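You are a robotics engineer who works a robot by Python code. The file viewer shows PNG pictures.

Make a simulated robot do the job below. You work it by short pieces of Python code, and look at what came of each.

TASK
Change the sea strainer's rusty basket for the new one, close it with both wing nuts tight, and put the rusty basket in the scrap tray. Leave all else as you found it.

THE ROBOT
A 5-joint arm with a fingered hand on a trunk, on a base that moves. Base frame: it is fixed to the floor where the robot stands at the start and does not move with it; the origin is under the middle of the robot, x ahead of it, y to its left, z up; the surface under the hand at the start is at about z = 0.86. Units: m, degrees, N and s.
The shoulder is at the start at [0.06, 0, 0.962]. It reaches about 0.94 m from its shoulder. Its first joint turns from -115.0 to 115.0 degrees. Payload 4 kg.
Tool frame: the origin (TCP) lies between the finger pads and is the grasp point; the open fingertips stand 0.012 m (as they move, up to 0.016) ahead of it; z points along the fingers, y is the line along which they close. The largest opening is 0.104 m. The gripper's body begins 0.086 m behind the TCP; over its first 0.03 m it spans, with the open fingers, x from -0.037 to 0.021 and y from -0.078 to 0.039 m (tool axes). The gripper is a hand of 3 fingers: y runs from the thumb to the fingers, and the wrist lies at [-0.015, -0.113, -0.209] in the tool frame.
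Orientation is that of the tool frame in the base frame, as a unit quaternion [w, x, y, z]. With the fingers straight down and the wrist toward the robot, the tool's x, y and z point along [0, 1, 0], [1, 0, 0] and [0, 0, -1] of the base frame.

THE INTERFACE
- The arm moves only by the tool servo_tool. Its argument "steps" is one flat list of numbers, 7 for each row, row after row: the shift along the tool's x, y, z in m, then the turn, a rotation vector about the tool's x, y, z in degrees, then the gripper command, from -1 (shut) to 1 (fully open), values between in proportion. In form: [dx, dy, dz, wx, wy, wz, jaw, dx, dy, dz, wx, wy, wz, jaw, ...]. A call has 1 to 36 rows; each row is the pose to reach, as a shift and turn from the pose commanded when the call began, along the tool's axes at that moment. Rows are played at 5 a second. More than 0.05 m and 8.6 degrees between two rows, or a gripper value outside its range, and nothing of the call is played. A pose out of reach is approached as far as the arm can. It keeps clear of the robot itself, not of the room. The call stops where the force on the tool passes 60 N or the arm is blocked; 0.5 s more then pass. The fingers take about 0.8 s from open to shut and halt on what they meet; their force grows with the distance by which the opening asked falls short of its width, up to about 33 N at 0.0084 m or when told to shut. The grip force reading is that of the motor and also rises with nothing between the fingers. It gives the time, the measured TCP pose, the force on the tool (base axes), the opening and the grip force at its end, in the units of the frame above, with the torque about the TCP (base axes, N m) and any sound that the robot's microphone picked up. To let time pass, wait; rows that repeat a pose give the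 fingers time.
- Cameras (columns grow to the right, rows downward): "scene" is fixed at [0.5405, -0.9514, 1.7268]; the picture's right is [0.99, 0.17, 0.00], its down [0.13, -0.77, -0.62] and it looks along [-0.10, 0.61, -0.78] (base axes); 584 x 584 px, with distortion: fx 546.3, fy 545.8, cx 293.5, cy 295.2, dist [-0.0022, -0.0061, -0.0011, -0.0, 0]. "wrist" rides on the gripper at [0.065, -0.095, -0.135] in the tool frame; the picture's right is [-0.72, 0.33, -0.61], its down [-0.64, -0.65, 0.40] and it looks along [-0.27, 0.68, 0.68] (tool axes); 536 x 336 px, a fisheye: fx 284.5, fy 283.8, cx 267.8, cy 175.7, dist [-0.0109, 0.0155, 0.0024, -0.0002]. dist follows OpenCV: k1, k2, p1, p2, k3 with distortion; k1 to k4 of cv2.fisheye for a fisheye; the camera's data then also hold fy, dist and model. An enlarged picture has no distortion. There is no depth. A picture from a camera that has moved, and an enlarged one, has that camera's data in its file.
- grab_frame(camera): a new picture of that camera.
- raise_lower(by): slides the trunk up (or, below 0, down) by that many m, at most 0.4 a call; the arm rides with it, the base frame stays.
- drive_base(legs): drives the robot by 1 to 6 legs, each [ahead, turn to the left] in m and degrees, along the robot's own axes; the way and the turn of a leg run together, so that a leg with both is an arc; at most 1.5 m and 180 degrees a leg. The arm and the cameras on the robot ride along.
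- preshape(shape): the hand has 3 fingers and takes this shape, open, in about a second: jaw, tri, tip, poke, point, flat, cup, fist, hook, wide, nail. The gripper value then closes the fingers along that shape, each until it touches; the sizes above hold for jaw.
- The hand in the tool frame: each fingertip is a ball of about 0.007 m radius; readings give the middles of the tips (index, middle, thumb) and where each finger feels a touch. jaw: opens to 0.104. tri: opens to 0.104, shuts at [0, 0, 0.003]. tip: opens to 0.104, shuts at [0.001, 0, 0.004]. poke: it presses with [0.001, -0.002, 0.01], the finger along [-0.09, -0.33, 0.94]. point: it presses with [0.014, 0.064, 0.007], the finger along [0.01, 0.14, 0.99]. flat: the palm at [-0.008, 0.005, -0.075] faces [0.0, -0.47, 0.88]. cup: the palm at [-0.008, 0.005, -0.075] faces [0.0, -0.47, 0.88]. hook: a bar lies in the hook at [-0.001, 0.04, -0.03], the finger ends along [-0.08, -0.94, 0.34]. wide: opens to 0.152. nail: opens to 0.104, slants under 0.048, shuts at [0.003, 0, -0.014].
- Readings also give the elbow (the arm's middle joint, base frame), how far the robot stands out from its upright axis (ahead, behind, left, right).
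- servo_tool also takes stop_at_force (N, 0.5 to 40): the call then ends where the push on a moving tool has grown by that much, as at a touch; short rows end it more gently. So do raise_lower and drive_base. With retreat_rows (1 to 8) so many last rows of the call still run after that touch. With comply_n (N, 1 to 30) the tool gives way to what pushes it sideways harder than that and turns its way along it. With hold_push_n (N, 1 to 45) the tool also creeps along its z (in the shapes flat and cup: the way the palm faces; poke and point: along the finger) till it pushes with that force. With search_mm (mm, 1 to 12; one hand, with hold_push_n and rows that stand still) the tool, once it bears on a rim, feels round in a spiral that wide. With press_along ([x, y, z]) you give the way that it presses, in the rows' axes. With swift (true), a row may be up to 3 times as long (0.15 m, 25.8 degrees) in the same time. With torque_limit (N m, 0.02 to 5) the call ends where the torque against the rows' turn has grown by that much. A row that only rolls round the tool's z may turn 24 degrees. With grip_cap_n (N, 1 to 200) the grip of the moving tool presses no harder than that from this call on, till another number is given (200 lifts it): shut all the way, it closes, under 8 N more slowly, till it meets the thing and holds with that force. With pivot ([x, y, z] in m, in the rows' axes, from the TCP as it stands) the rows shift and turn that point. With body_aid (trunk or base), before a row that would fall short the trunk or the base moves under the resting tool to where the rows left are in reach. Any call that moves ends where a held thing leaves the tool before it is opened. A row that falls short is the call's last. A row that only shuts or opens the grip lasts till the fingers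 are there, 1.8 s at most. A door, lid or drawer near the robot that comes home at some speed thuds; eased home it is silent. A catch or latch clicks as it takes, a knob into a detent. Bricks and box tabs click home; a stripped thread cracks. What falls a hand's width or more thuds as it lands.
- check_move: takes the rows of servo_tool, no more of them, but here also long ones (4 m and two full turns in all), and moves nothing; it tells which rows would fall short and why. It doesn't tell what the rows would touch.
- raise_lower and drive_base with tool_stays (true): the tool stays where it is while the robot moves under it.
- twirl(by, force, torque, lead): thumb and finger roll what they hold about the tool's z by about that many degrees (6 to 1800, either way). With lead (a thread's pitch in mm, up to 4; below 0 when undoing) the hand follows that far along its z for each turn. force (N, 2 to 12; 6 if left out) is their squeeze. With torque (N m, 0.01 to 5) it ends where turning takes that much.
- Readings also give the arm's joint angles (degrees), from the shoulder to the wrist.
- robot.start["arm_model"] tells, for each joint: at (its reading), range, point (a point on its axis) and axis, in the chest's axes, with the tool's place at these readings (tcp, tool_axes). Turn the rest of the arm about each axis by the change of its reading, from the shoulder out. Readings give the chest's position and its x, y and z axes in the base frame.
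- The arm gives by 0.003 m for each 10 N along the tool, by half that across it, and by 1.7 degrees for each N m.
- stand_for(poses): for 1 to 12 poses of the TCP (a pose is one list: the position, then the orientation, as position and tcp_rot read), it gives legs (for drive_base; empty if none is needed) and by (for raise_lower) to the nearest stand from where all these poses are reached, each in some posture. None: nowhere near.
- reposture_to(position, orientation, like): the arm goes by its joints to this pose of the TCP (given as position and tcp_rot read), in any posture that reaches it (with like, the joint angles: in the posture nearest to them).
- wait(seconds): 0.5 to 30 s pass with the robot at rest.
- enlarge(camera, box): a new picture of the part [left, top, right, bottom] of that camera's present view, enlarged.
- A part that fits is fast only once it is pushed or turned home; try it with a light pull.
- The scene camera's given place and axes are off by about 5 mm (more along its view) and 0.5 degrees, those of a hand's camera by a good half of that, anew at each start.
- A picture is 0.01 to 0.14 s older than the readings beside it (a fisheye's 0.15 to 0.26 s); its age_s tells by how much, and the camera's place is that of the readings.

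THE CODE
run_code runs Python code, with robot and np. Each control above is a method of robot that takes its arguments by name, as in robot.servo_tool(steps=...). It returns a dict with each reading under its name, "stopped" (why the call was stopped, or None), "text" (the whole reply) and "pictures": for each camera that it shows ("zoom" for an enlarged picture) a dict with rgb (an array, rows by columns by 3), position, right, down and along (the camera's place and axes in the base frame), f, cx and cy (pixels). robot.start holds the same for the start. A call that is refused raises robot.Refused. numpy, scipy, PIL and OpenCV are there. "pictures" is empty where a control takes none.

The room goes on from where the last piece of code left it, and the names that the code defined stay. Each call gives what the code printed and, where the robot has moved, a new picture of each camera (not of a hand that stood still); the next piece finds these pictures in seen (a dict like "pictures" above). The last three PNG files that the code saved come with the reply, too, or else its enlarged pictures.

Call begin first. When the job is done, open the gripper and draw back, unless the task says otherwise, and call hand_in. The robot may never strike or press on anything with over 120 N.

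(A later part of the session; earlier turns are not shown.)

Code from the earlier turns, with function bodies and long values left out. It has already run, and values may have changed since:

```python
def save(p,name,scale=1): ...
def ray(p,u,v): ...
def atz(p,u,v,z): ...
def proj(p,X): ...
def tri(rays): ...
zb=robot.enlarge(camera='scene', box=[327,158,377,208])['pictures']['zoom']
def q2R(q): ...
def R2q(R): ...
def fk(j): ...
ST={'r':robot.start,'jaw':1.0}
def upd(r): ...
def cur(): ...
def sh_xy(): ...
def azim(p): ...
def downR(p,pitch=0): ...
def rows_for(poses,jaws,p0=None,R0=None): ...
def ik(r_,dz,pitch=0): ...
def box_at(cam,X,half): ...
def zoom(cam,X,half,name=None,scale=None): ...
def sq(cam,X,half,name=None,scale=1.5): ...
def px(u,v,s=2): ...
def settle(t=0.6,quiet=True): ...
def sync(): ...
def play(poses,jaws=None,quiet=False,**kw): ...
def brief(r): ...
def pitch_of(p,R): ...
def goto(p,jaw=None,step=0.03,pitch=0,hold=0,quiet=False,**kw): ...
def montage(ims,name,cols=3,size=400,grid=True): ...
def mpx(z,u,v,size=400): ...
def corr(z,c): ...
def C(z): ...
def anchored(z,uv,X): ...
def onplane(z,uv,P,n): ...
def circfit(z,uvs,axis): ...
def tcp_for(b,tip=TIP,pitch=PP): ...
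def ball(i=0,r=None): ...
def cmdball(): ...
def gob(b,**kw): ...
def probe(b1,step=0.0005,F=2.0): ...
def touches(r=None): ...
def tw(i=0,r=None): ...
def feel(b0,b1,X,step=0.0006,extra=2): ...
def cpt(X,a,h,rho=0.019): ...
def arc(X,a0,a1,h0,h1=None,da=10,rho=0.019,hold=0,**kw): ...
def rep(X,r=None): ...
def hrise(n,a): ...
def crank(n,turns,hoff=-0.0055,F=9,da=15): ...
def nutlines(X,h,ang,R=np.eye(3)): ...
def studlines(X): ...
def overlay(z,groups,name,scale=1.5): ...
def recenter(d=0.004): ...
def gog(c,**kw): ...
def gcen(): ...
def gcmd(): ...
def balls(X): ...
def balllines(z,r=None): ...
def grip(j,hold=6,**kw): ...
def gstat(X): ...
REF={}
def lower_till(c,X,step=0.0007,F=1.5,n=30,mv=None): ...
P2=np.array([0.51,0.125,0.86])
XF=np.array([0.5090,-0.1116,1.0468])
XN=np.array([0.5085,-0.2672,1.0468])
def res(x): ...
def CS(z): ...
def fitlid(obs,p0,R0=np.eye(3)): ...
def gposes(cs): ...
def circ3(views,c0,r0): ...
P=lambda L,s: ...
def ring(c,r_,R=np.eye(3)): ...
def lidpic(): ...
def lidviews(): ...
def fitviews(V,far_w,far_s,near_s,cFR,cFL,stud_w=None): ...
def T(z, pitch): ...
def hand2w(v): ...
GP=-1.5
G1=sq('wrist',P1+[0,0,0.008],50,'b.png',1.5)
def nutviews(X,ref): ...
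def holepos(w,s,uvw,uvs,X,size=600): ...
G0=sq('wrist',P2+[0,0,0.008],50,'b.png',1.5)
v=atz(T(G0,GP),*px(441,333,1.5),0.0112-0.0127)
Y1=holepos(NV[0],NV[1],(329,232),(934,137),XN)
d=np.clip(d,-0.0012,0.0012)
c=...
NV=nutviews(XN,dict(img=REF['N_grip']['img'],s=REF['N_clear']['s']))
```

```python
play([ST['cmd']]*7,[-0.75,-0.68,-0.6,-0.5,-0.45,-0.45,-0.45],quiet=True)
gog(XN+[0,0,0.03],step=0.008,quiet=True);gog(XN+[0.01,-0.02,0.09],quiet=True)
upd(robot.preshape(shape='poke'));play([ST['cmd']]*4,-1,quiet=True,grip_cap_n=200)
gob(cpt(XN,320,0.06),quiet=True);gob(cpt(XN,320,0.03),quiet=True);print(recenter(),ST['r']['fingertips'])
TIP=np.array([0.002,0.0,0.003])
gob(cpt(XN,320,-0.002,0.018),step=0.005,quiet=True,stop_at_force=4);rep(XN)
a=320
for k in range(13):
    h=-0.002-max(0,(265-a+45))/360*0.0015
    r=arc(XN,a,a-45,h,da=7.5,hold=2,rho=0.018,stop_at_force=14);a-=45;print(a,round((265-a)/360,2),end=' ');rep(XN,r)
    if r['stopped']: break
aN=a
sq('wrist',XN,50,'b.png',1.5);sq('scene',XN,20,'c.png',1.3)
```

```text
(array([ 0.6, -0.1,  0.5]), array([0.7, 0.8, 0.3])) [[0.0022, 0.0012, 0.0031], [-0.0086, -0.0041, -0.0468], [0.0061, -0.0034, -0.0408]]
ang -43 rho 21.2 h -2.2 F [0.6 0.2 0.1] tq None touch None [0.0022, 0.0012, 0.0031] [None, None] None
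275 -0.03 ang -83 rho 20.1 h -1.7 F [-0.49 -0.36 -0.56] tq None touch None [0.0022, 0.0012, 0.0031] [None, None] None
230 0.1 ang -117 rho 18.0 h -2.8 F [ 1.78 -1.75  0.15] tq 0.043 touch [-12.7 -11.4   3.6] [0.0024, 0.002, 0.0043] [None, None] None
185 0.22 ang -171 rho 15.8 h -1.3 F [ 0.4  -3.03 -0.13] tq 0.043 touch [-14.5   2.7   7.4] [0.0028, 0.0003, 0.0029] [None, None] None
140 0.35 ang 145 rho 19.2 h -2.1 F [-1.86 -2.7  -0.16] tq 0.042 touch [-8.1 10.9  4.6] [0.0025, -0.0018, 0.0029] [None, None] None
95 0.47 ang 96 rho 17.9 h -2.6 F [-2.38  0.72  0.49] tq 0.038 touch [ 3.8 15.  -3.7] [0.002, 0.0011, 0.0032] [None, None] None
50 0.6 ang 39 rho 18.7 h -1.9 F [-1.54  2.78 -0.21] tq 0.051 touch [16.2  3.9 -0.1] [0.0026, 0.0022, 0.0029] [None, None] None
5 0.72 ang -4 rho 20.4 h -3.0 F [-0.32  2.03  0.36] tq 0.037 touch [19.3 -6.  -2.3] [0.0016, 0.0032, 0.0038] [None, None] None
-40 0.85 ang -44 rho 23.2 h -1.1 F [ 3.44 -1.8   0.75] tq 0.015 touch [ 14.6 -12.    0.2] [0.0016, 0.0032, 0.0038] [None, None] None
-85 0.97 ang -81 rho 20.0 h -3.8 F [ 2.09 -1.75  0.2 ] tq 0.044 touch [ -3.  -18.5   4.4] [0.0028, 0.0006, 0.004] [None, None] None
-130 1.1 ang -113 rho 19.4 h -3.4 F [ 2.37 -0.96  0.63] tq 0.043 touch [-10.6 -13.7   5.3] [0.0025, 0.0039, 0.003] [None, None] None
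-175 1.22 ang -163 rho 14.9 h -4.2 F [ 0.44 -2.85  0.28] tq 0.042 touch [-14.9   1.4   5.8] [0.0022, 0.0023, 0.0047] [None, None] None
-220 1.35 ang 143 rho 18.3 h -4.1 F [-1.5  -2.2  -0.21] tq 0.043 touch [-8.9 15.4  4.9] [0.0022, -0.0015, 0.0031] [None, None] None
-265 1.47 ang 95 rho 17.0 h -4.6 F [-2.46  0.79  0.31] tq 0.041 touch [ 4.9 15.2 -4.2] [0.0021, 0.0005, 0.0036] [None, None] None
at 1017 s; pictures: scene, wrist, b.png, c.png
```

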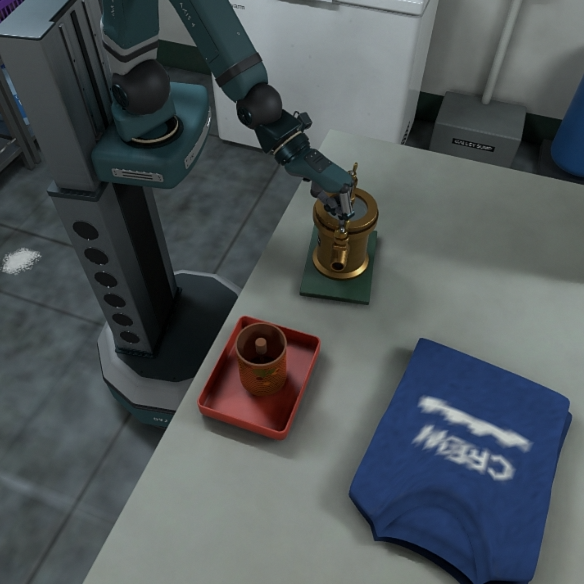

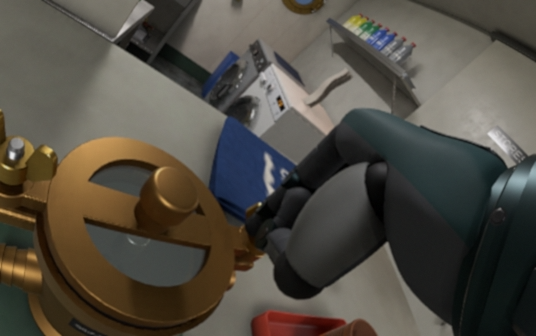

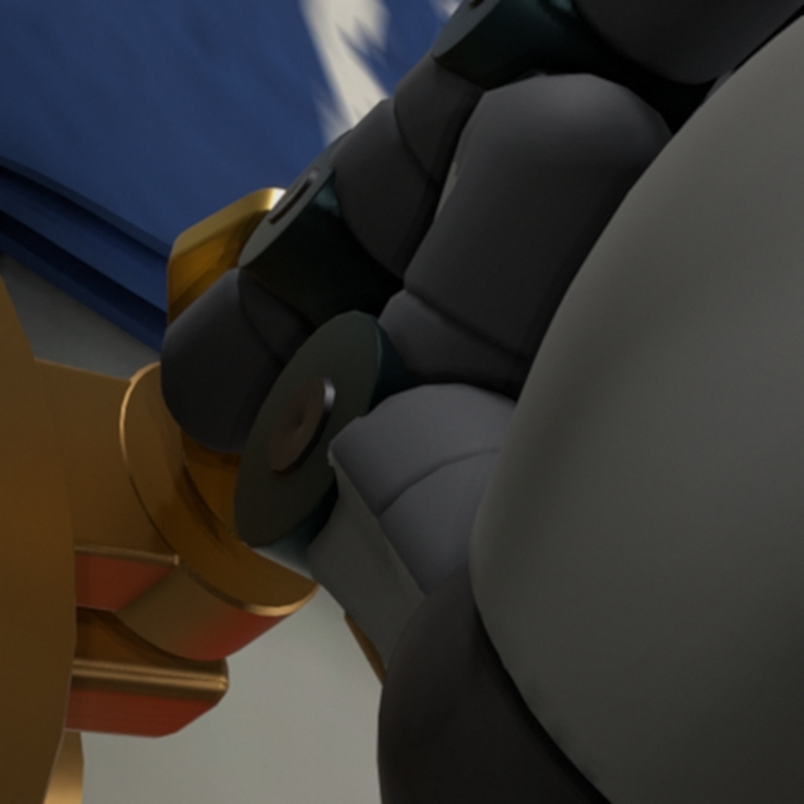

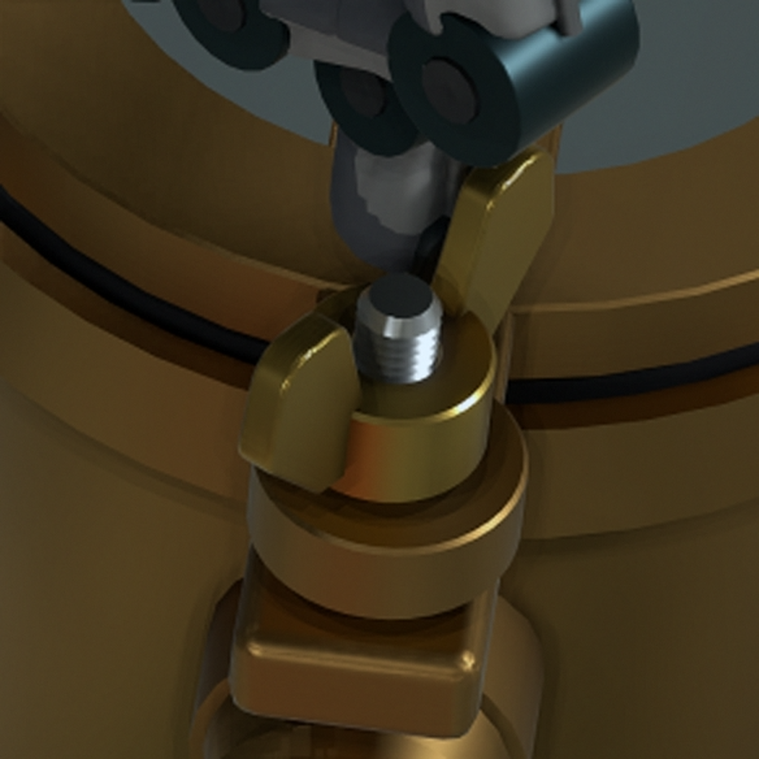

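```python
def hdown(a0,a): return -0.002-min(0.0055,max(0,(a0-a))/360*0.0015)
a=aN
while (265-a)/360<3.45:
    r=arc(XN,a,a-90,hdown(265,a),hdown(265,a-90),da=10,hold=2,rho=0.018,stop_at_force=14);a-=90;print(a,round((265-a)/360,2),end=' ');rep(XN,r)
    if r['stopped']: break
aN=a
arc(XN,a,a+25,hdown(265,a),da=7,rho=0.018);gob(cpt(XN,a+25,0.045),quiet=True,step=0.01)
gob(cpt(XF,335,0.045),quiet=True);gob(cpt(XF,335,0.03),quiet=True);print(recenter())
sq('scene',XN,20,'a.png',1.3)
gob(cpt(XF,335,-0.002,0.018),step=0.005,quiet=True,stop_at_force=4);rep(XF)
a=335
while (282-a)/360<3.35:
    r=arc(XF,a,a-90,hdown(282,a),hdown(282,a-90),da=10,hold=2,rho=0.018,stop_at_force=14);a-=90;print(a,round((282-a)/360,2),end=' ');rep(XF,r)
    if r['stopped']: break
aF=a
sq('wrist',XF,50,'b.png',1.5);sq('scene',XF,20,'c.png',1.3)
```

```text
-355 1.72 ang -6 rho 22.7 h -3.8 F [0.07 2.2  0.12] tq 0.041 touch [18.2 -7.9 -3.8] [0.0021, 0.0044, 0.0041] [None, None] None
-445 1.97 ang -86 rho 20.3 h -3.8 F [-0.24 -2.61  0.42] tq -0.022 touch [  6.8 -16.7   4.4] [0.0019, 0.0006, 0.0023] [None, None] None
-535 2.22 ang -172 rho 18.3 h -5.0 F [-0.18  0.05  0.44] tq None touch None [0.0016, 0.0012, 0.0033] [None, None] None
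-625 2.47 ang 99 rho 19.9 h -4.7 F [-2.53 -0.11  0.2 ] tq 0.042 touch [ 3.8 16.9 -3.4] [0.0034, -0.0015, 0.0019] [None, None] None
-715 2.72 ang 1 rho 20.6 h -5.3 F [-0.13  2.45  0.06] tq 0.045 touch [18.4 -5.1 -5. ] [0.0023, 0.0017, 0.0035] [None, None] None
-805 2.97 ang -89 rho 17.7 h -6.0 F [ 0.17  0.02 -0.05] tq None touch None [0.0023, -0.0016, 0.0025] [None, None] None
-895 3.22 ang -176 rho 19.6 h -5.3 F [ 0.    0.01 -0.16] tq None touch None [0.0023, -0.0016, 0.0025] [None, None] None
-985 3.47 ang 94 rho 18.7 h -6.2 F [-2.22  1.12  0.91] tq 0.04 touch [ 5.6 15.3  4.5] [0.0023, 0.0011, 0.0031] [None, None] None
(array([-0.3,  0.3, -0.3]), array([0.3, 0.6, 0.4]))
ang -25 rho 18.6 h -0.5 F [-0.4 -0.2 -0.2] tq None touch None [0.0028, 0.0003, 0.0037] [None, None] None
245 0.1 ang -98 rho 18.3 h -2.3 F [2.26 0.01 0.35] tq 0.034 touch [ -6.9 -14.9   2.5] [0.0019, 0.0023, 0.0035] [None, None] None
155 0.35 ang 160 rho 19.8 h 0.3 F [-0.64 -3.54  0.29] tq 0.054 touch [-13.1  11.4   7. ] [0.0018, -0.0014, 0.0019] [None, None] None
65 0.6 ang 69 rho 18.1 h -4.0 F [-2.15  2.    0.09] tq 0.044 touch [11.5 10.   0.6] [0.0024, -0.0009, 0.0037] [None, None] None
-25 0.85 ang -18 rho 15.5 h -2.3 F [1.73 1.05 0.53] tq 0.027 touch [10.4 -9.3 -2.4] [0.0039, -0.0025, 0.002] [None, None] None
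-115 1.1 ang -142 rho 19.0 h -1.7 F [ 1.1  -1.14 -0.11] tq 0.027 touch [-17.   -7.3  -2. ] [0.0042, -0.0097, -0.0013] [None, None] None
-205 1.35 ang 154 rho 28.8 h -0.9 F [-3.49 -0.44  1.09] tq 0.053 touch [-16.5  13.2   4.5] [0.0046, -0.0095, -0.002] [None, None] None
-295 1.6 ang 92 rho 20.4 h -4.0 F [-2.15  0.98  1.78] tq 0.039 touch [ 6.9 14.8  2.7] [0.0045, -0.0079, -0.001] [None, None] None
-385 1.85 ang -22 rho 16.1 h -3.6 F [1.2 0.  0.9] tq None touch None [0.002, -0.0011, 0.002] [None, None] stopped in row 10: the force on the tool changed by as much as was asked; the commanded pose now lies on the row's line, as far along as the tool got
at 1070 s; pictures: scene, wrist, a.png, b.png, c.png
```

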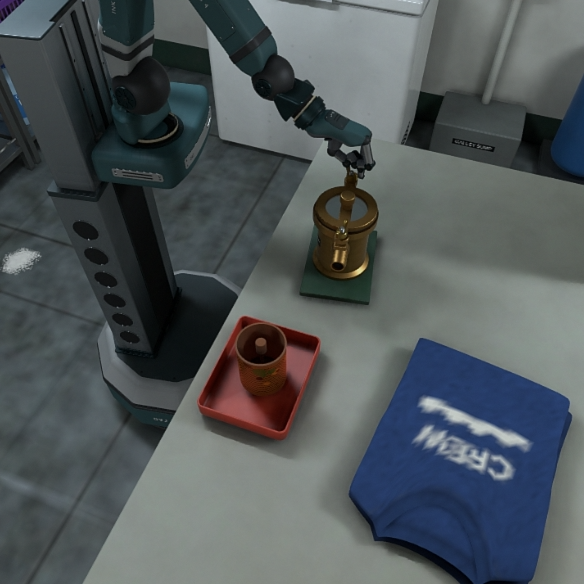

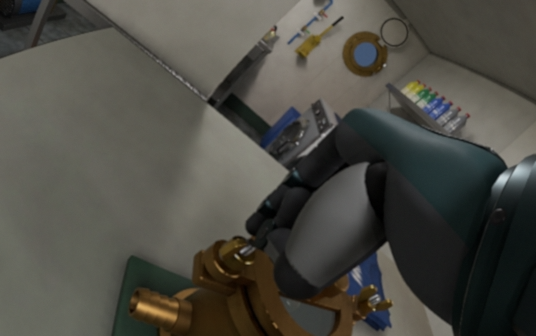

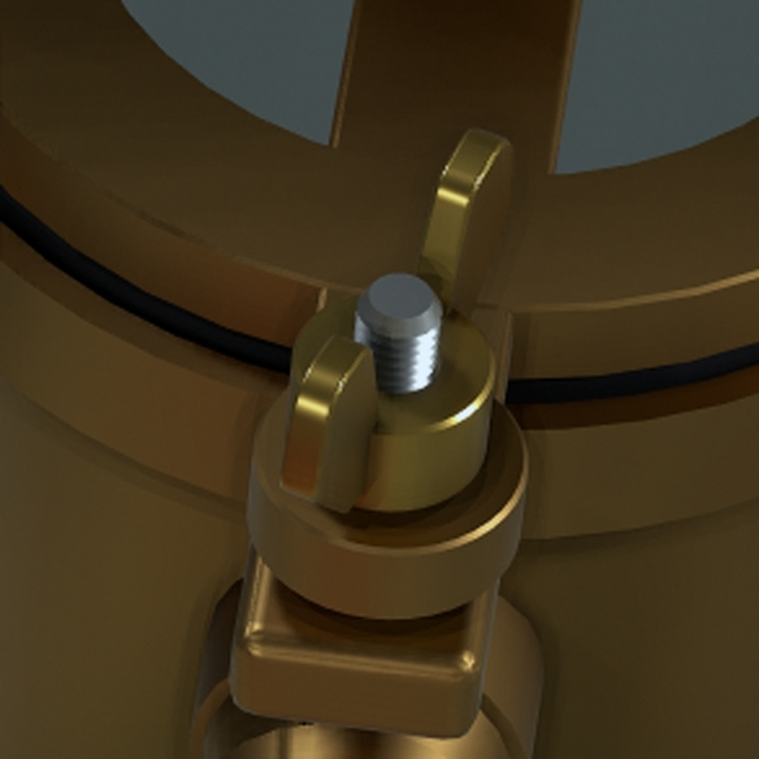

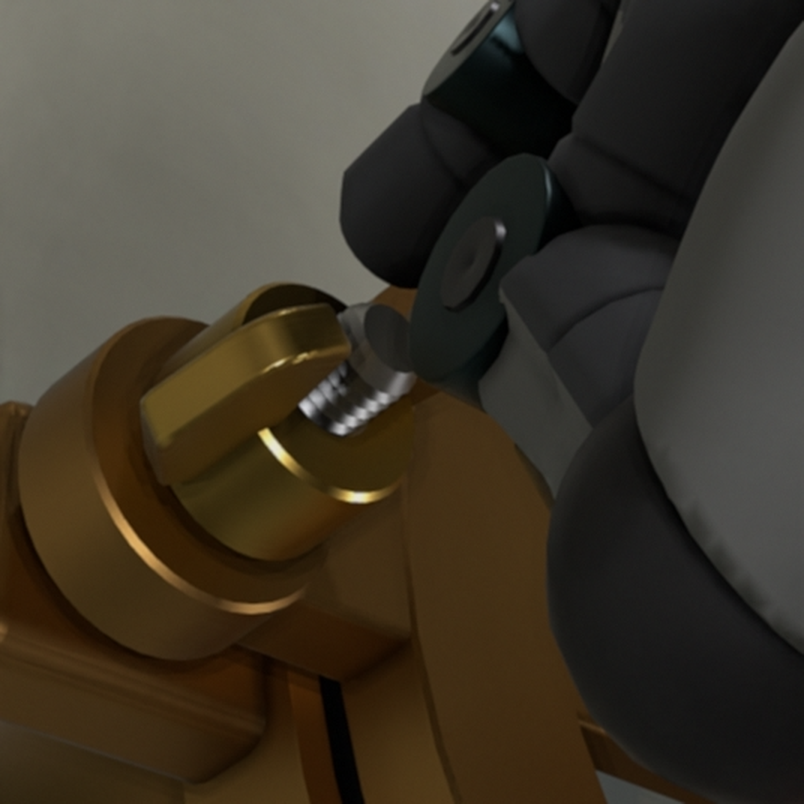

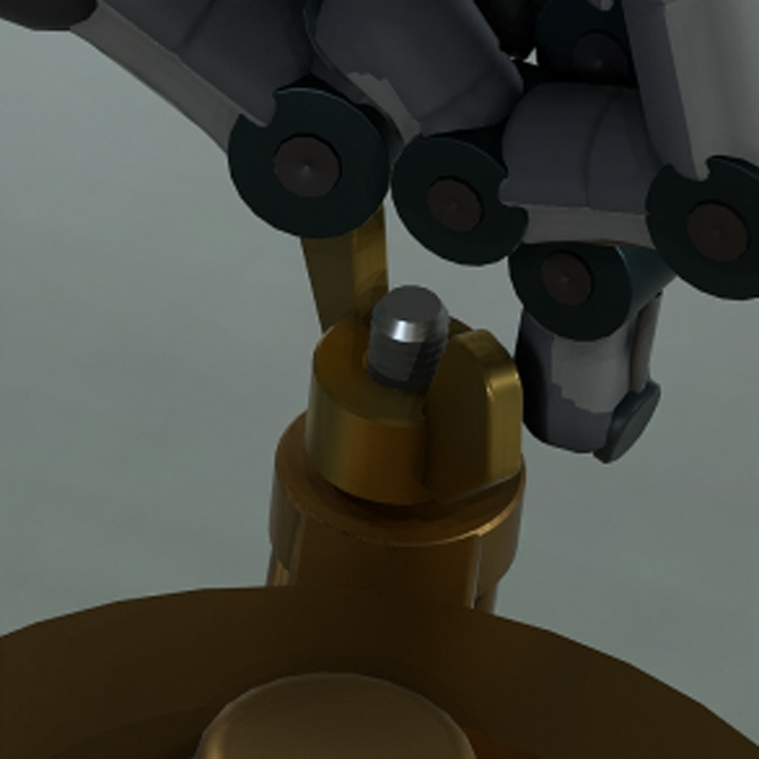

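```python
def tqnow(X,r=None):
    r=r or ST['r'];F=np.array(r.get('mean force') or r['ft_force']);t=tw(0,r)
    return None if t is None else float(np.cross(t-X,F)[2])
def rundown(X,a,maxdeg,h=-0.0055,rho=0.0165,d=30,lim=0.085):
    end=a-maxdeg
    while a>end:
        r=arc(X,a,a-d,h,da=6,hold=3,rho=rho,stop_at_force=16);a-=d;print(a,end=' ');rep(X)
        q=tqnow(X)
        if r['stopped']: print('STOP');break
        if q is not None and q>lim:
            settle(1);q=tqnow(X)
            if q is not None and q>lim: print('torque rose',q);break
    return a
b=cmdball();gob(b+[0,0,0.03],step=0.006,quiet=True);print(recenter(),ST['r']['fingertips'][0])
gob(cpt(XF,0,0.02,0.018),quiet=True);gob(cpt(XF,0,-0.005,0.0175),step=0.005,quiet=True,stop_at_force=4);rep(XF)
aF=rundown(XF,0,1080)
sq('wrist',XF,50,'b.png',1.5);sq('scene',XF,20,'c.png',1.3)
```

```text
(array([ 0.4, -1.5, -0.5]), array([0.4, 0.3, 0.4])) [0.0034, 0.0009, 0.003]
ang -2 rho 19.4 h -2.9 F [-0.2  0.   1.3] tq None touch None [0.0034, 0.0009, 0.003] [None, None] None
-30 ang -29 rho 16.8 h -4.4 F [1.06 1.2  0.04] tq 0.024 touch [  9.8 -11.2  -2.7] [0.0023, 0.0006, 0.0031] [None, None] None
-60 ang -63 rho 18.5 h -6.0 F [1.73 1.46 0.23] tq 0.033 touch [  3.7 -16.2  -3.4] [0.0017, 0.0001, 0.0033] [None, None] None
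-90 ang -92 rho 17.8 h -6.2 F [ 2.03 -0.05  0.25] tq 0.031 touch [ -5.9 -15.    1.6] [0.0016, -0.0016, 0.0032] [None, None] None
-120 ang -119 rho 17.8 h -5.3 F [ 1.25 -0.88  0.41] tq 0.025 touch [-12.9 -10.8   5. ] [0.0023, -0.0001, 0.0033] [None, None] None
-150 ang -149 rho 17.0 h -5.8 F [ 1.81 -2.5   0.63] tq 0.042 touch [-15.2  -2.3   4.5] [0.0023, -0.0012, 0.0037] [None, None] None
-180 ang 178 rho 17.5 h -2.5 F [-1.04 -3.85 -0.27] tq 0.066 touch [-15.1   7.5   5.4] [0.0018, -0.0012, 0.0017] [None, None] None
-210 ang 158 rho 16.1 h -5.8 F [-3.69 -4.39  0.39] tq 0.062 touch [-8.9  6.3 -6.7] [0.0021, 0.0008, 0.0034] [None, None] None
-240 ang 127 rho 18.9 h -5.7 F [-4.87 -0.1   0.91] tq 0.05 touch [-8.3 10.1 -9.4] [0.0023, -0.0009, 0.0034] [None, None] None
-270 ang 65 rho 14.0 h -4.0 F [-3.24  4.88  0.26] tq 0.072 touch [10.1  6.9 -8.2] [0.0013, 0.0063, 0.0057] [None, None] None
-300 ang 63 rho 14.5 h -5.0 F [-0.75  1.83  0.5 ] tq 0.026 touch [11.5  6.3 -1.1] [0.0015, -0.0008, 0.0035] [None, None] None
-330 ang 28 rho 16.0 h -5.9 F [-0.93  2.22  0.31] tq 0.037 touch [16.1  1.4 -6.4] [0.0021, -0.0004, 0.0029] [None, None] None
-360 ang -4 rho 20.7 h -4.6 F [ 0.51  2.2  -0.06] tq 0.04 touch [16.5 -7.  -4.9] [0.0024, 0.0027, 0.0035] [None, None] None
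-390 ang -37 rho 17.6 h -4.9 F [ 1.38  2.03 -0.46] tq 0.037 touch [  9.9 -12.3  -2.4] [0.0016, -0.0008, 0.003] [None, None] None
-420 ang -57 rho 18.2 h -3.8 F [1.63 1.26 0.07] tq 0.033 touch [  4.7 -16.8  -3.8] [0.0026, 0.0012, 0.0034] [None, None] None
-450 ang -88 rho 17.4 h -5.5 F [2.61 0.05 0.65] tq 0.04 touch [ -4.9 -15.6  -1.9] [0.0025, -0.0001, 0.0036] [None, None] None
-480 ang -115 rho 17.0 h -3.5 F [ 0.57 -0.43  0.29] tq 0.011 touch [-10.2 -10.7   0. ] [0.0019, 0.001, 0.0031] [None, None] None
-510 ang -148 rho 18.2 h -4.6 F [ 1.62 -2.53  0.22] tq 0.051 touch [-17.   -5.2   3.1] [0.0022, -0.001, 0.0034] [None, None] None
-540 ang 170 rho 24.5 h -3.8 F [ 0.29 -2.87 -0.24] tq 0.053 touch [-19.2   7.8   2.8] [0.004, -0.0088, -0.0009] [None, None] None
-570 ang 154 rho 17.8 h -5.2 F [-3.87 -0.83  0.43] tq 0.044 touch [-8.6  9.4 -2. ] [0.002, -0.0003, 0.0024] [None, None] None
-600 ang 128 rho 17.3 h -4.7 F [-5.09 -0.91  1.12] tq 0.053 touch [ -6.5   9.3 -10.2] [0.002, -0.0003, 0.0024] [None, None] None
-630 ang 99 rho 16.0 h -2.7 F [-2.02  0.54  0.97] tq 0.022 touch [ 0.1 11.  -7.6] [0.0023, -0.0009, 0.0015] [None, None] None
-660 ang 52 rho 16.1 h -5.0 F [-2.42  2.04  0.31] tq 0.044 touch [13.6  6.6 -6.6] [0.002, 0.0016, 0.0033] [None, None] None
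-690 ang 22 rho 18.5 h -3.6 F [0.12 1.7  0.15] tq 0.024 touch [14.2  1.8 -2.4] [0.002, 0.0016, 0.0033] [None, None] None
-720 ang -0 rho 18.7 h -4.9 F [0.5  3.02 0.15] tq 0.049 touch [15.5 -4.8 -3.5] [0.0021, 0.0021, 0.0044] [None, None] None
-750 ang -32 rho 18.2 h -3.3 F [ 1.21  1.62 -0.06] tq 0.033 touch [ 11.1 -12.2  -3. ] [0.0019, 0.001, 0.0026] [None, None] None
-780 ang -58 rho 18.3 h -4.4 F [1.87 1.33 0.63] tq 0.035 touch [  4.3 -15.7  -3.2] [0.0017, 0.0007, 0.0026] [None, None] None
-810 ang -83 rho 18.9 h -3.8 F [2.98 0.49 0.31] tq 0.047 touch [ -3.5 -16.3  -0.9] [0.0017, 0.0012, 0.0029] [None, None] None
-840 ang -111 rho 18.3 h -5.9 F [ 3.82 -1.08  0.12] tq 0.063 touch [-10.3 -13.6  -5.6] [0.0017, 0.0012, 0.0029] [None, None] None
-870 ang -156 rho 21.0 h -5.0 F [ 4.23 -4.31 -0.22] tq 0.101 touch [-19.   -4.6  -2.1] [0.0034, -0.0061, 0.0005] [None, None] None
torque rose 0.10409286917506216
at 1136 s; pictures: scene, wrist, b.png, c.png
```

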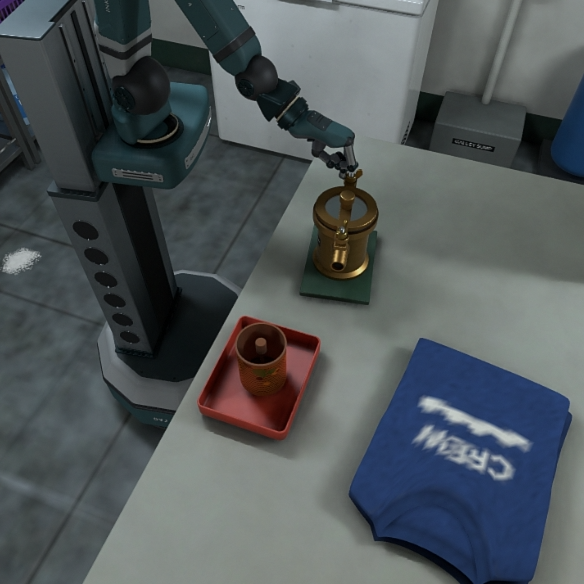

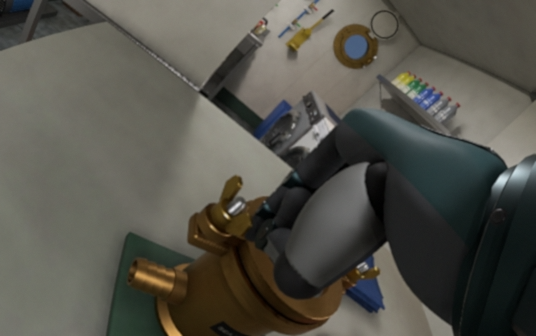

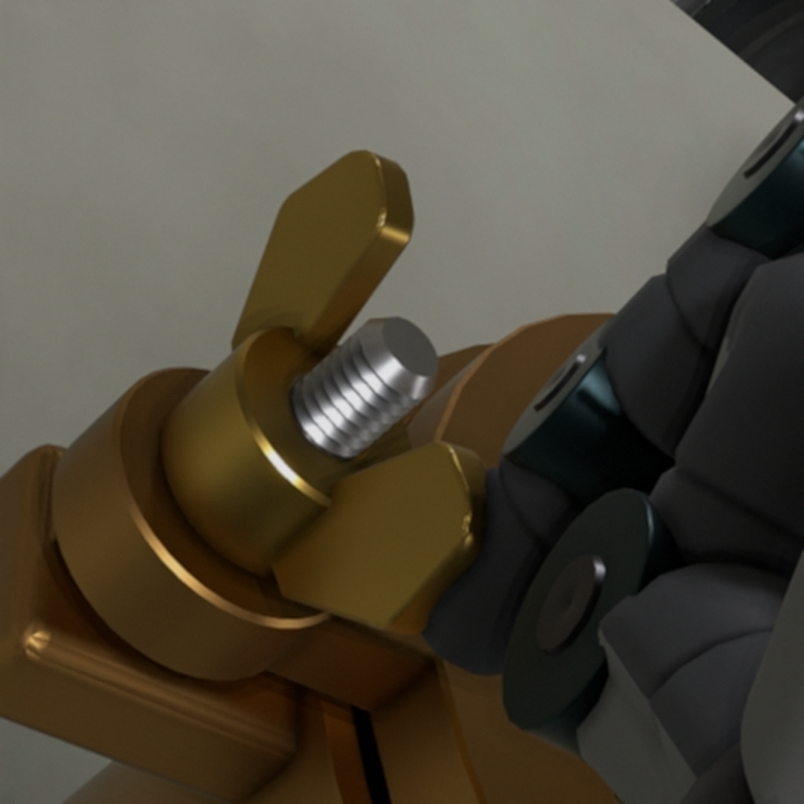

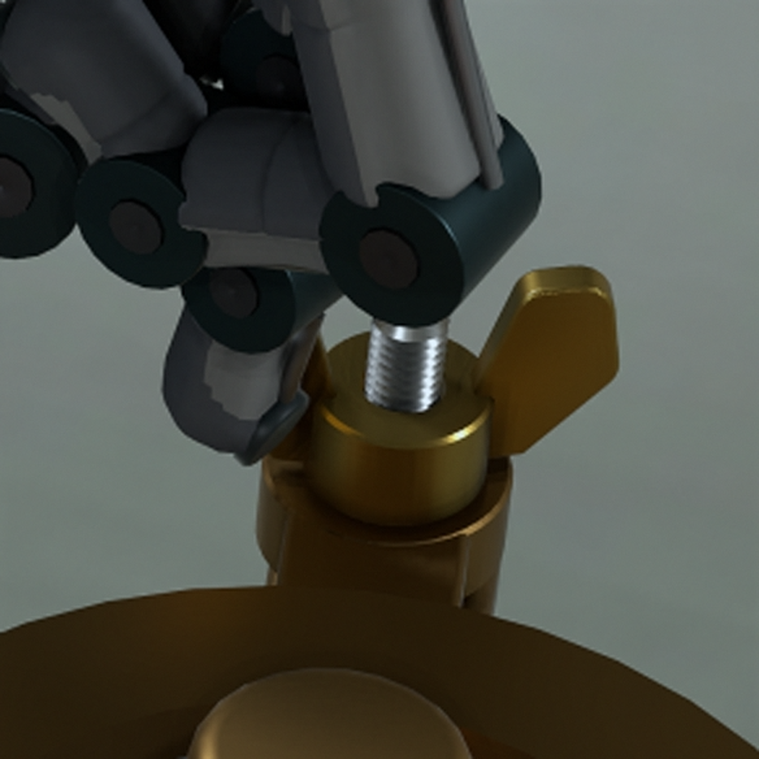

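```python
arc(XF,aF,aF+35,-0.0055,da=6,rho=0.018,hold=2);gob(cpt(XF,aF+35,0.045),quiet=True,step=0.01)
gob(cpt(XN,130,0.045),quiet=True);gob(cpt(XN,130,0.03),quiet=True);print(recenter())
sa=robot.enlarge(camera='scene', box=[327,158,377,208])['pictures']['zoom']
gob(cpt(XN,130,-0.005,0.018),step=0.005,quiet=True,stop_at_force=4);rep(XN)
aN=rundown(XN,130,900,rho=0.017)
sq('wrist',XN,50,'b.png',1.5);sb=sq('scene',XN,20,'c.png',1.3)
montage([zb,sa],'a.png',cols=2,size=584)
```

```text
(array([-1. , -0.3, -0.6]), array([0.4, 0.8, 0.6]))
ang 130 rho 16.4 h -3.1 F [0.1 0.4 0.4] tq None touch None [0.0023, 0.0007, 0.0026] [None, None] None
100 ang 102 rho 17.6 h -3.3 F [-2.82  0.44  0.25] tq 0.046 touch [ 3.9 15.8 -1.8] [0.0019, -0.0006, 0.0032] [None, None] None
70 ang 71 rho 17.5 h -3.8 F [-2.98  1.89 -0.09] tq 0.041 touch [ 9.1  8.  -1.2] [0.0024, 0.0006, 0.003] [None, None] None
40 ang 28 rho 18.3 h -3.3 F [-0.94  2.07  0.2 ] tq 0.04 touch [18.5  1.9 -0.5] [0.0021, 0.0035, 0.0037] [None, None] None
10 ang 7 rho 17.5 h -3.0 F [ 0.04  2.65 -0.06] tq 0.042 touch [15.7 -3.8 -4.3] [0.0023, 0.001, 0.003] [None, None] None
-20 ang -17 rho 15.3 h -3.7 F [2.6  0.63 0.06] tq 0.025 touch [ 9.7 -7.2 -5.1] [0.0027, -0.0033, 0.001] [None, None] None
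-50 ang -41 rho 8.2 h -3.7 F [ 3.92  1.86 -0.29] tq 0.034 touch [ 2.2 -7.7 -3.9] [0.0046, -0.0084, -0.001] [None, None] None
-80 ang -96 rho 12.3 h -5.0 F [ 3.38 -0.05  0.2 ] tq 0.036 touch [ -6.1 -10.5  -5.2] [0.0042, -0.0067, -0.0002] [None, None] None
-110 ang -132 rho 18.9 h -4.5 F [ 2.1  -1.53  0.33] tq 0.04 touch [-15.3  -8.   -4.8] [0.0028, -0.0068, -0.0005] [None, None] None
-140 ang -150 rho 18.7 h -4.9 F [ 1.39 -2.27 -0.03] tq 0.042 touch [-15.4  -5.   -4.7] [0.0034, -0.0051, 0.001] [None, None] None
-170 ang -180 rho 20.8 h -3.6 F [ 0.42 -2.48  0.16] tq 0.04 touch [-16.9   5.6   0.8] [0.0024, -0.0066, 0.0008] [None, None] None
-200 ang 154 rho 23.9 h -4.3 F [-1.21 -2.48  0.03] tq 0.053 touch [-14.7  13.5   2.8] [0.0031, -0.0073, 0.0002] [None, None] None
-230 ang 136 rho 24.6 h -5.5 F [-1.85 -1.85  0.5 ] tq 0.051 touch [-9.5 18.   0.9] [0.0031, -0.0073, 0.0002] [None, None] None
-260 ang 114 rho 26.5 h -3.1 F [-1.64  0.06  0.45] tq 0.038 touch [-1.9 23.2 -2.5] [0.0038, -0.0097, -0.0022] [None, None] None
-290 ang 95 rho 22.4 h -3.7 F [-1.74  2.26  1.28] tq 0.043 touch [ 6.8 16.   2.8] [0.0038, -0.0089, 0.0002] [None, None] None
-320 ang 76 rho 19.5 h -1.5 F [-3.32  1.35  1.03] tq 0.054 touch [10.9 11.7  3. ] [0.0048, -0.0096, -0.002] [None, None] None
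-350 ang 48 rho 16.0 h -2.6 F [-0.51  4.19  1.66] tq 0.056 touch [13.   3.5 -2.5] [0.0048, -0.0096, -0.002] [None, None] None
-380 ang 16 rho 7.8 h -2.5 F [1.85 8.65 0.09] tq 0.063 touch [ 6.8 -2.3 -3.8] [0.0036, -0.0107, -0.0034] [None, None] None
-410 ang -40 rho 19.1 h -2.5 F [-0.35  0.3   0.09] tq None touch None [0.0024, 0.0004, 0.003] [None, None] None
STOP
at 1184 s; pictures: scene, wrist, b.png, c.png, a.png
```

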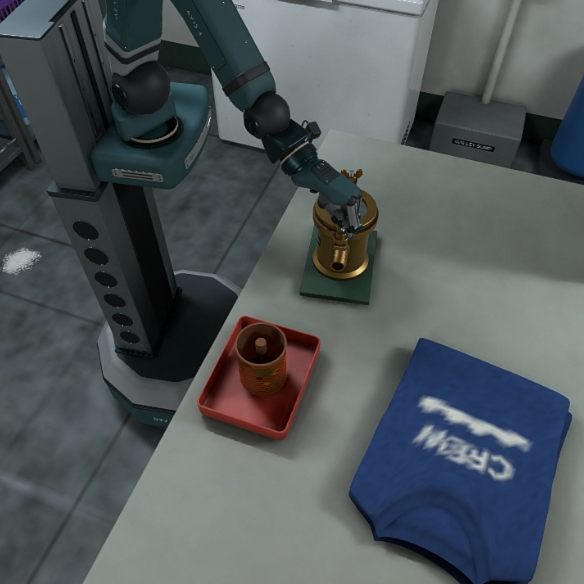

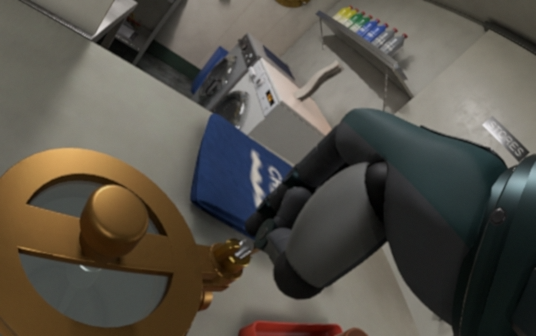

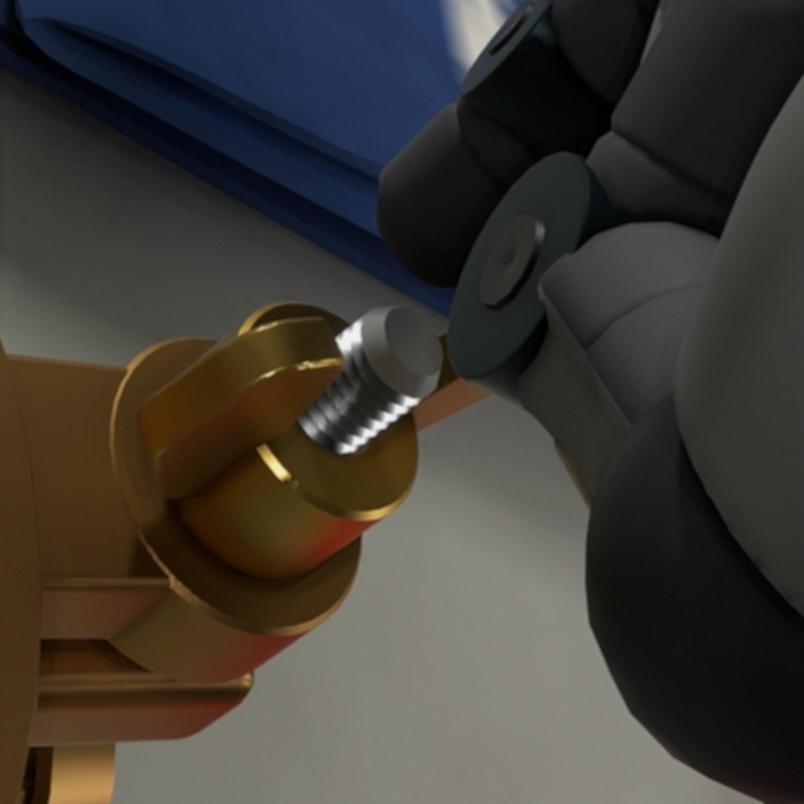

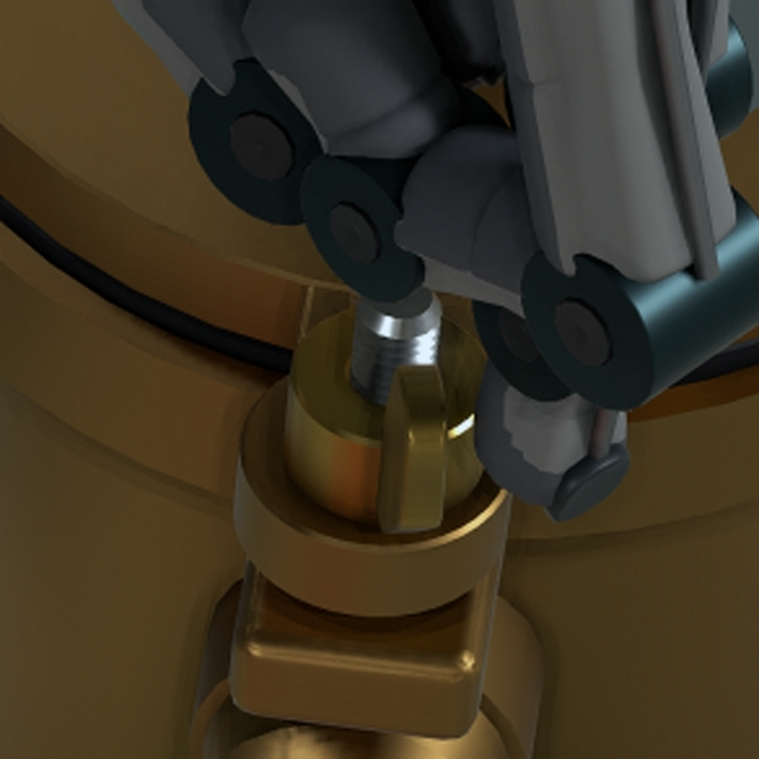

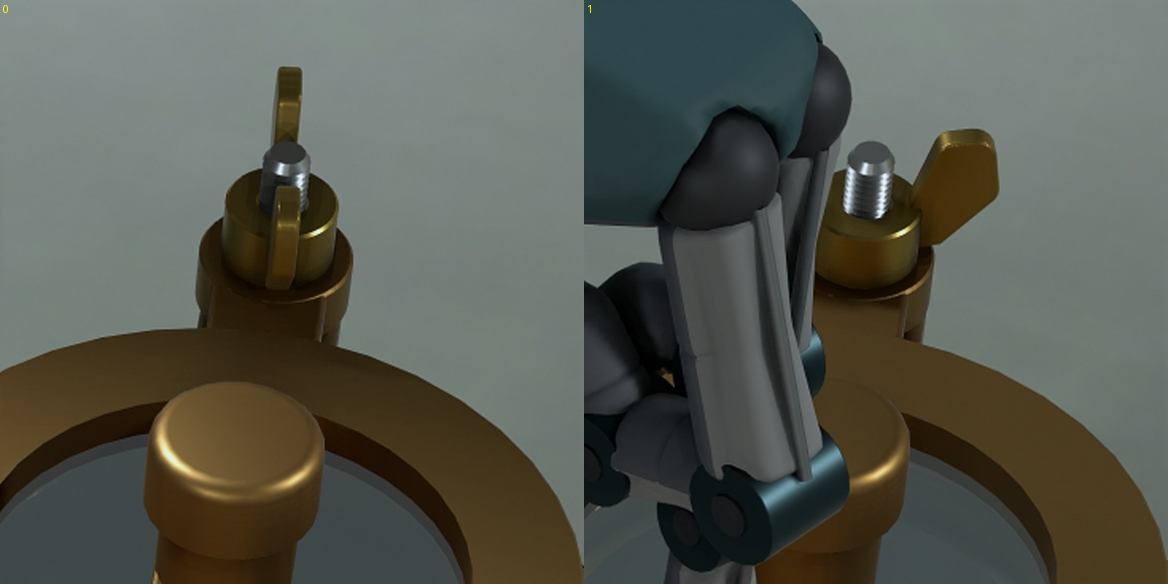

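```python
b=cmdball();gob(b+[0,0,0.035],step=0.006,quiet=True)
play([ST['cmd']]*6,1.0,quiet=True);settle();print(ST['r']['fingertips'],ST['r']['grip_width']);print(recenter(),ST['r']['fingertips'])
def rep2(X):
    r=ST['r'];t=tw(0,r);F=np.array(r.get('mean force') or r['ft_force']);b=ball()-X
    if t is None: print('no touch; ball ang %.0f rho %.1f h %.1f'%(np.degrees(np.arctan2(b[1],b[0])),np.hypot(*b[:2])*1000,b[2]*1000),F,r['fingertips'][0]);return 0
    t=t-X;rr=np.hypot(*t[:2]);q=np.cross(t,F)[2]
    print('wing %.0f r %.1f z %.1f | ball ang %.0f rho %.1f | tq %.3f'%(np.degrees(np.arctan2(t[1],t[0])-np.arcsin(min(1,0.002/rr))),rr*1000,t[2]*1000,np.degrees(np.arctan2(b[1],b[0])),np.hypot(*b[:2])*1000,q),F,r['fingertips'][0],touches()[1:],r['gripper_force']);return q
a=-25
gob(cpt(XN,a,0.02,0.018),quiet=True);gob(cpt(XN,a,-0.0065,0.018),step=0.005,quiet=True,stop_at_force=4);rep2(XN)
while a>-260:
    r=arc(XN,a,a-10,-0.0065,da=3.4,hold=4,rho=0.018,stop_at_force=16);a-=10;print(a,end=' ');q=rep2(XN)
    if r['stopped'] or q>0.12: break
aN=a
sq('wrist',XN,50,'b.png',1.5);sb=sq('scene',XN,20,'c.png',1.3)
```

```text
[[0.0024, 0.0004, 0.003], [-0.0086, -0.0041, -0.0468], [0.0061, -0.0034, -0.0408]] 0.0
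(array([-0.8,  0.4, -0.4]), array([0.3, 0.8, 0.5])) [[0.0024, 0.0004, 0.003], [-0.0086, -0.0041, -0.0468], [0.0061, -0.0034, -0.0408]]
no touch; ball ang -28 rho 19.0 h -5.7 [ 0.4 -0.6  0. ] [0.0024, 0.0004, 0.003]
-35 no touch; ball ang -41 rho 18.8 h -6.3 [ 0.31 -0.32  0.03] [0.0024, 0.0004, 0.003]
-45 no touch; ball ang -42 rho 19.9 h -5.6 [ 0.08 -0.07 -0.09] [0.0024, 0.0004, 0.003]
-55 wing -79 r 18.5 z -5.2 | ball ang -56 rho 19.4 | tq 0.026 [ 1.28  0.54 -0.09] [0.0019, 0.0008, 0.0033] [None, None] 0.1
-65 wing -83 r 20.5 z -4.9 | ball ang -62 rho 20.5 | tq 0.070 [ 3.21  1.4  -0.13] [0.0029, 0.0013, 0.0027] [None, None] 0.1
-75 wing -89 r 19.6 z -6.0 | ball ang -69 rho 19.5 | tq 0.065 [ 3.29  0.68 -0.49] [0.0029, 0.0013, 0.0027] [None, None] 0.1
-85 wing -115 r 15.7 z -5.9 | ball ang -93 rho 16.7 | tq 0.098 [ 5.05 -4.69 -0.95] [0.0028, -0.0056, 0.0007] [None, None] 0.1
-95 wing -123 r 16.3 z -6.8 | ball ang -104 rho 17.4 | tq 0.112 [ 6.12 -3.09 -0.59] [0.0028, -0.0056, 0.0007] [None, None] 0.0
-105 wing -136 r 16.0 z -5.7 | ball ang -115 rho 17.7 | tq 0.113 [ 7.65 -1.76 -0.87] [0.0028, -0.0056, 0.0007] [None, None] 0.0
-115 wing -148 r 17.5 z -5.2 | ball ang -126 rho 18.0 | tq 0.125 [ 8.08 -2.61 -0.75] [0.0028, -0.0056, 0.0007] [None, None] 0.1
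at 1215 s; pictures: scene, wrist, b.png, c.png
```

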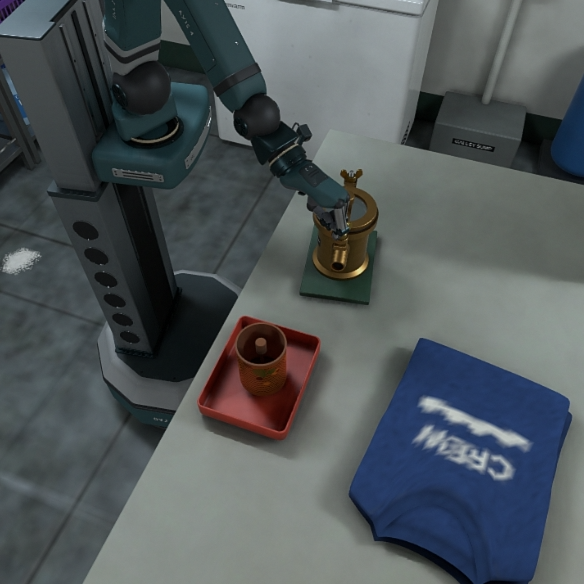

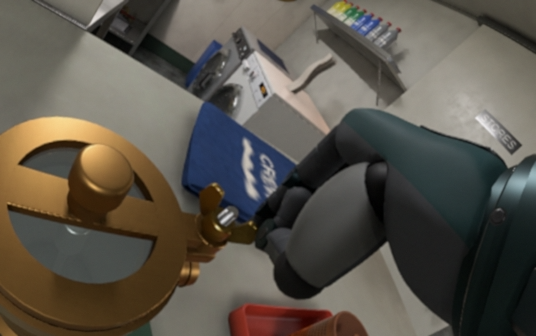

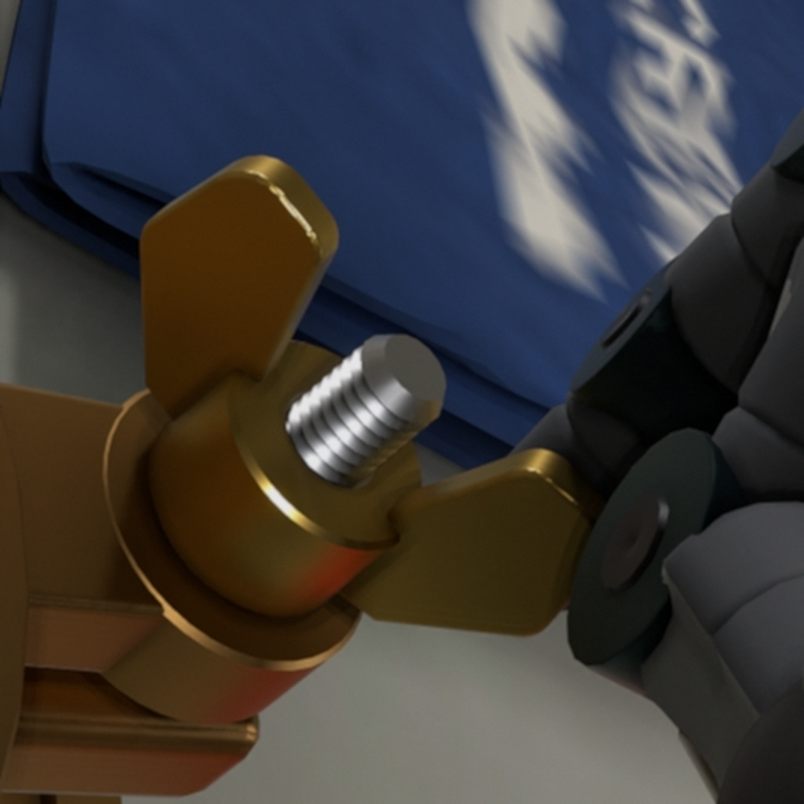

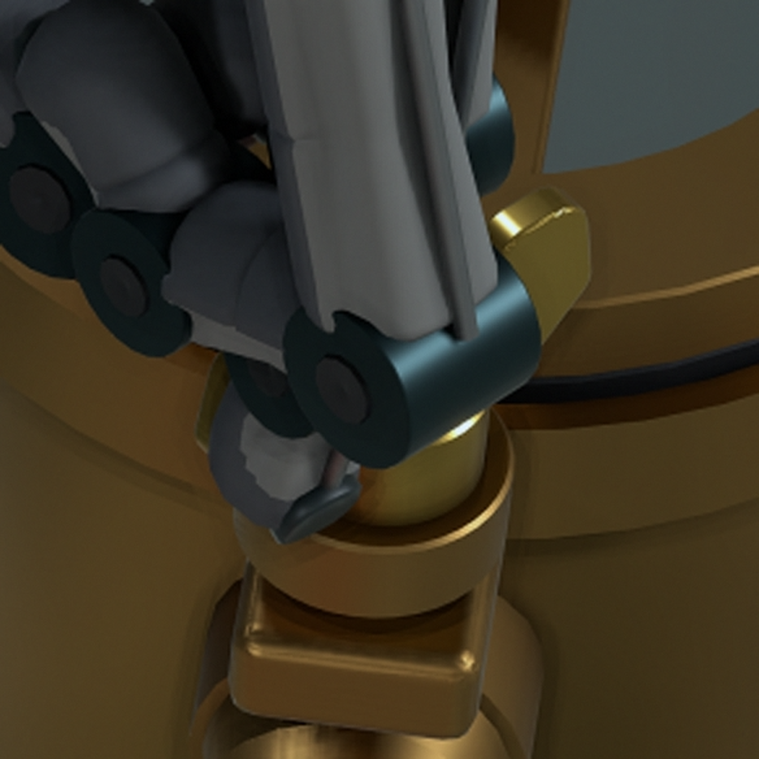

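```python
def tighten(X,a,lim,maxdeg=200,rho=0.0175,h=-0.0065,d=8,F=24):
    end=a-maxdeg;miss=0
    while a>end:
        # keep the ball on its circle although the finger curls
        r=arc(X,a,a-d,h,da=d/3,hold=4,rho=rho,stop_at_force=F);a-=d;print(a,end=' ');q=rep2(X)
        for l in r['text'].split('\n'):
            if 'sound' in l or 'heard' in l or 'crack' in l: print('   >',l)
        if r['stopped']: print('STOP',r['stopped']);break
        if q>lim: break
        miss=miss+1 if q==0 else 0
        if miss>4: print('lost wing');break
    return a
aN=tighten(XN,aN,0.2,maxdeg=110,rho=0.0165)
sq('wrist',XN,50,'b.png',1.5);sb=sq('scene',XN,20,'c.png',1.3)
```

```text
-123 wing -146 r 17.1 z -5.6 | ball ang -124 rho 17.1 | tq 0.145 [ 6.35 -5.71  0.43] [0.0031, -0.0035, 0.0004] [None, None] 0.0
-131 wing -149 r 17.1 z -5.4 | ball ang -129 rho 18.2 | tq 0.145 [ 7.91 -4.63  0.36] [0.0019, -0.0035, 0.0011] [None, None] 0.0
-139 wing -154 r 18.2 z -5.2 | ball ang -133 rho 18.0 | tq 0.155 [ 7.51 -5.32  0.22] [0.0029, -0.0025, 0.0021] [None, None] 0.1
-147 wing -155 r 18.9 z -4.2 | ball ang -137 rho 18.9 | tq 0.169 [ 7.38 -5.97  0.17] [0.0027, -0.0014, 0.0019] [None, None] 0.1
-155 wing -164 r 16.7 z -0.3 | ball ang -140 rho 17.7 | tq 0.183 [  3.8  -10.32   0.03] [0.0015, -0.0006, 0.0034] [None, None] 0.1
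-163 wing -165 r 17.2 z -1.3 | ball ang -147 rho 17.4 | tq 0.206 [  5.83 -10.58   0.12] [0.0024, -0.0006, 0.0036] [None, None] 0.0
at 1225 s; pictures: scene, wrist, b.png, c.png
```

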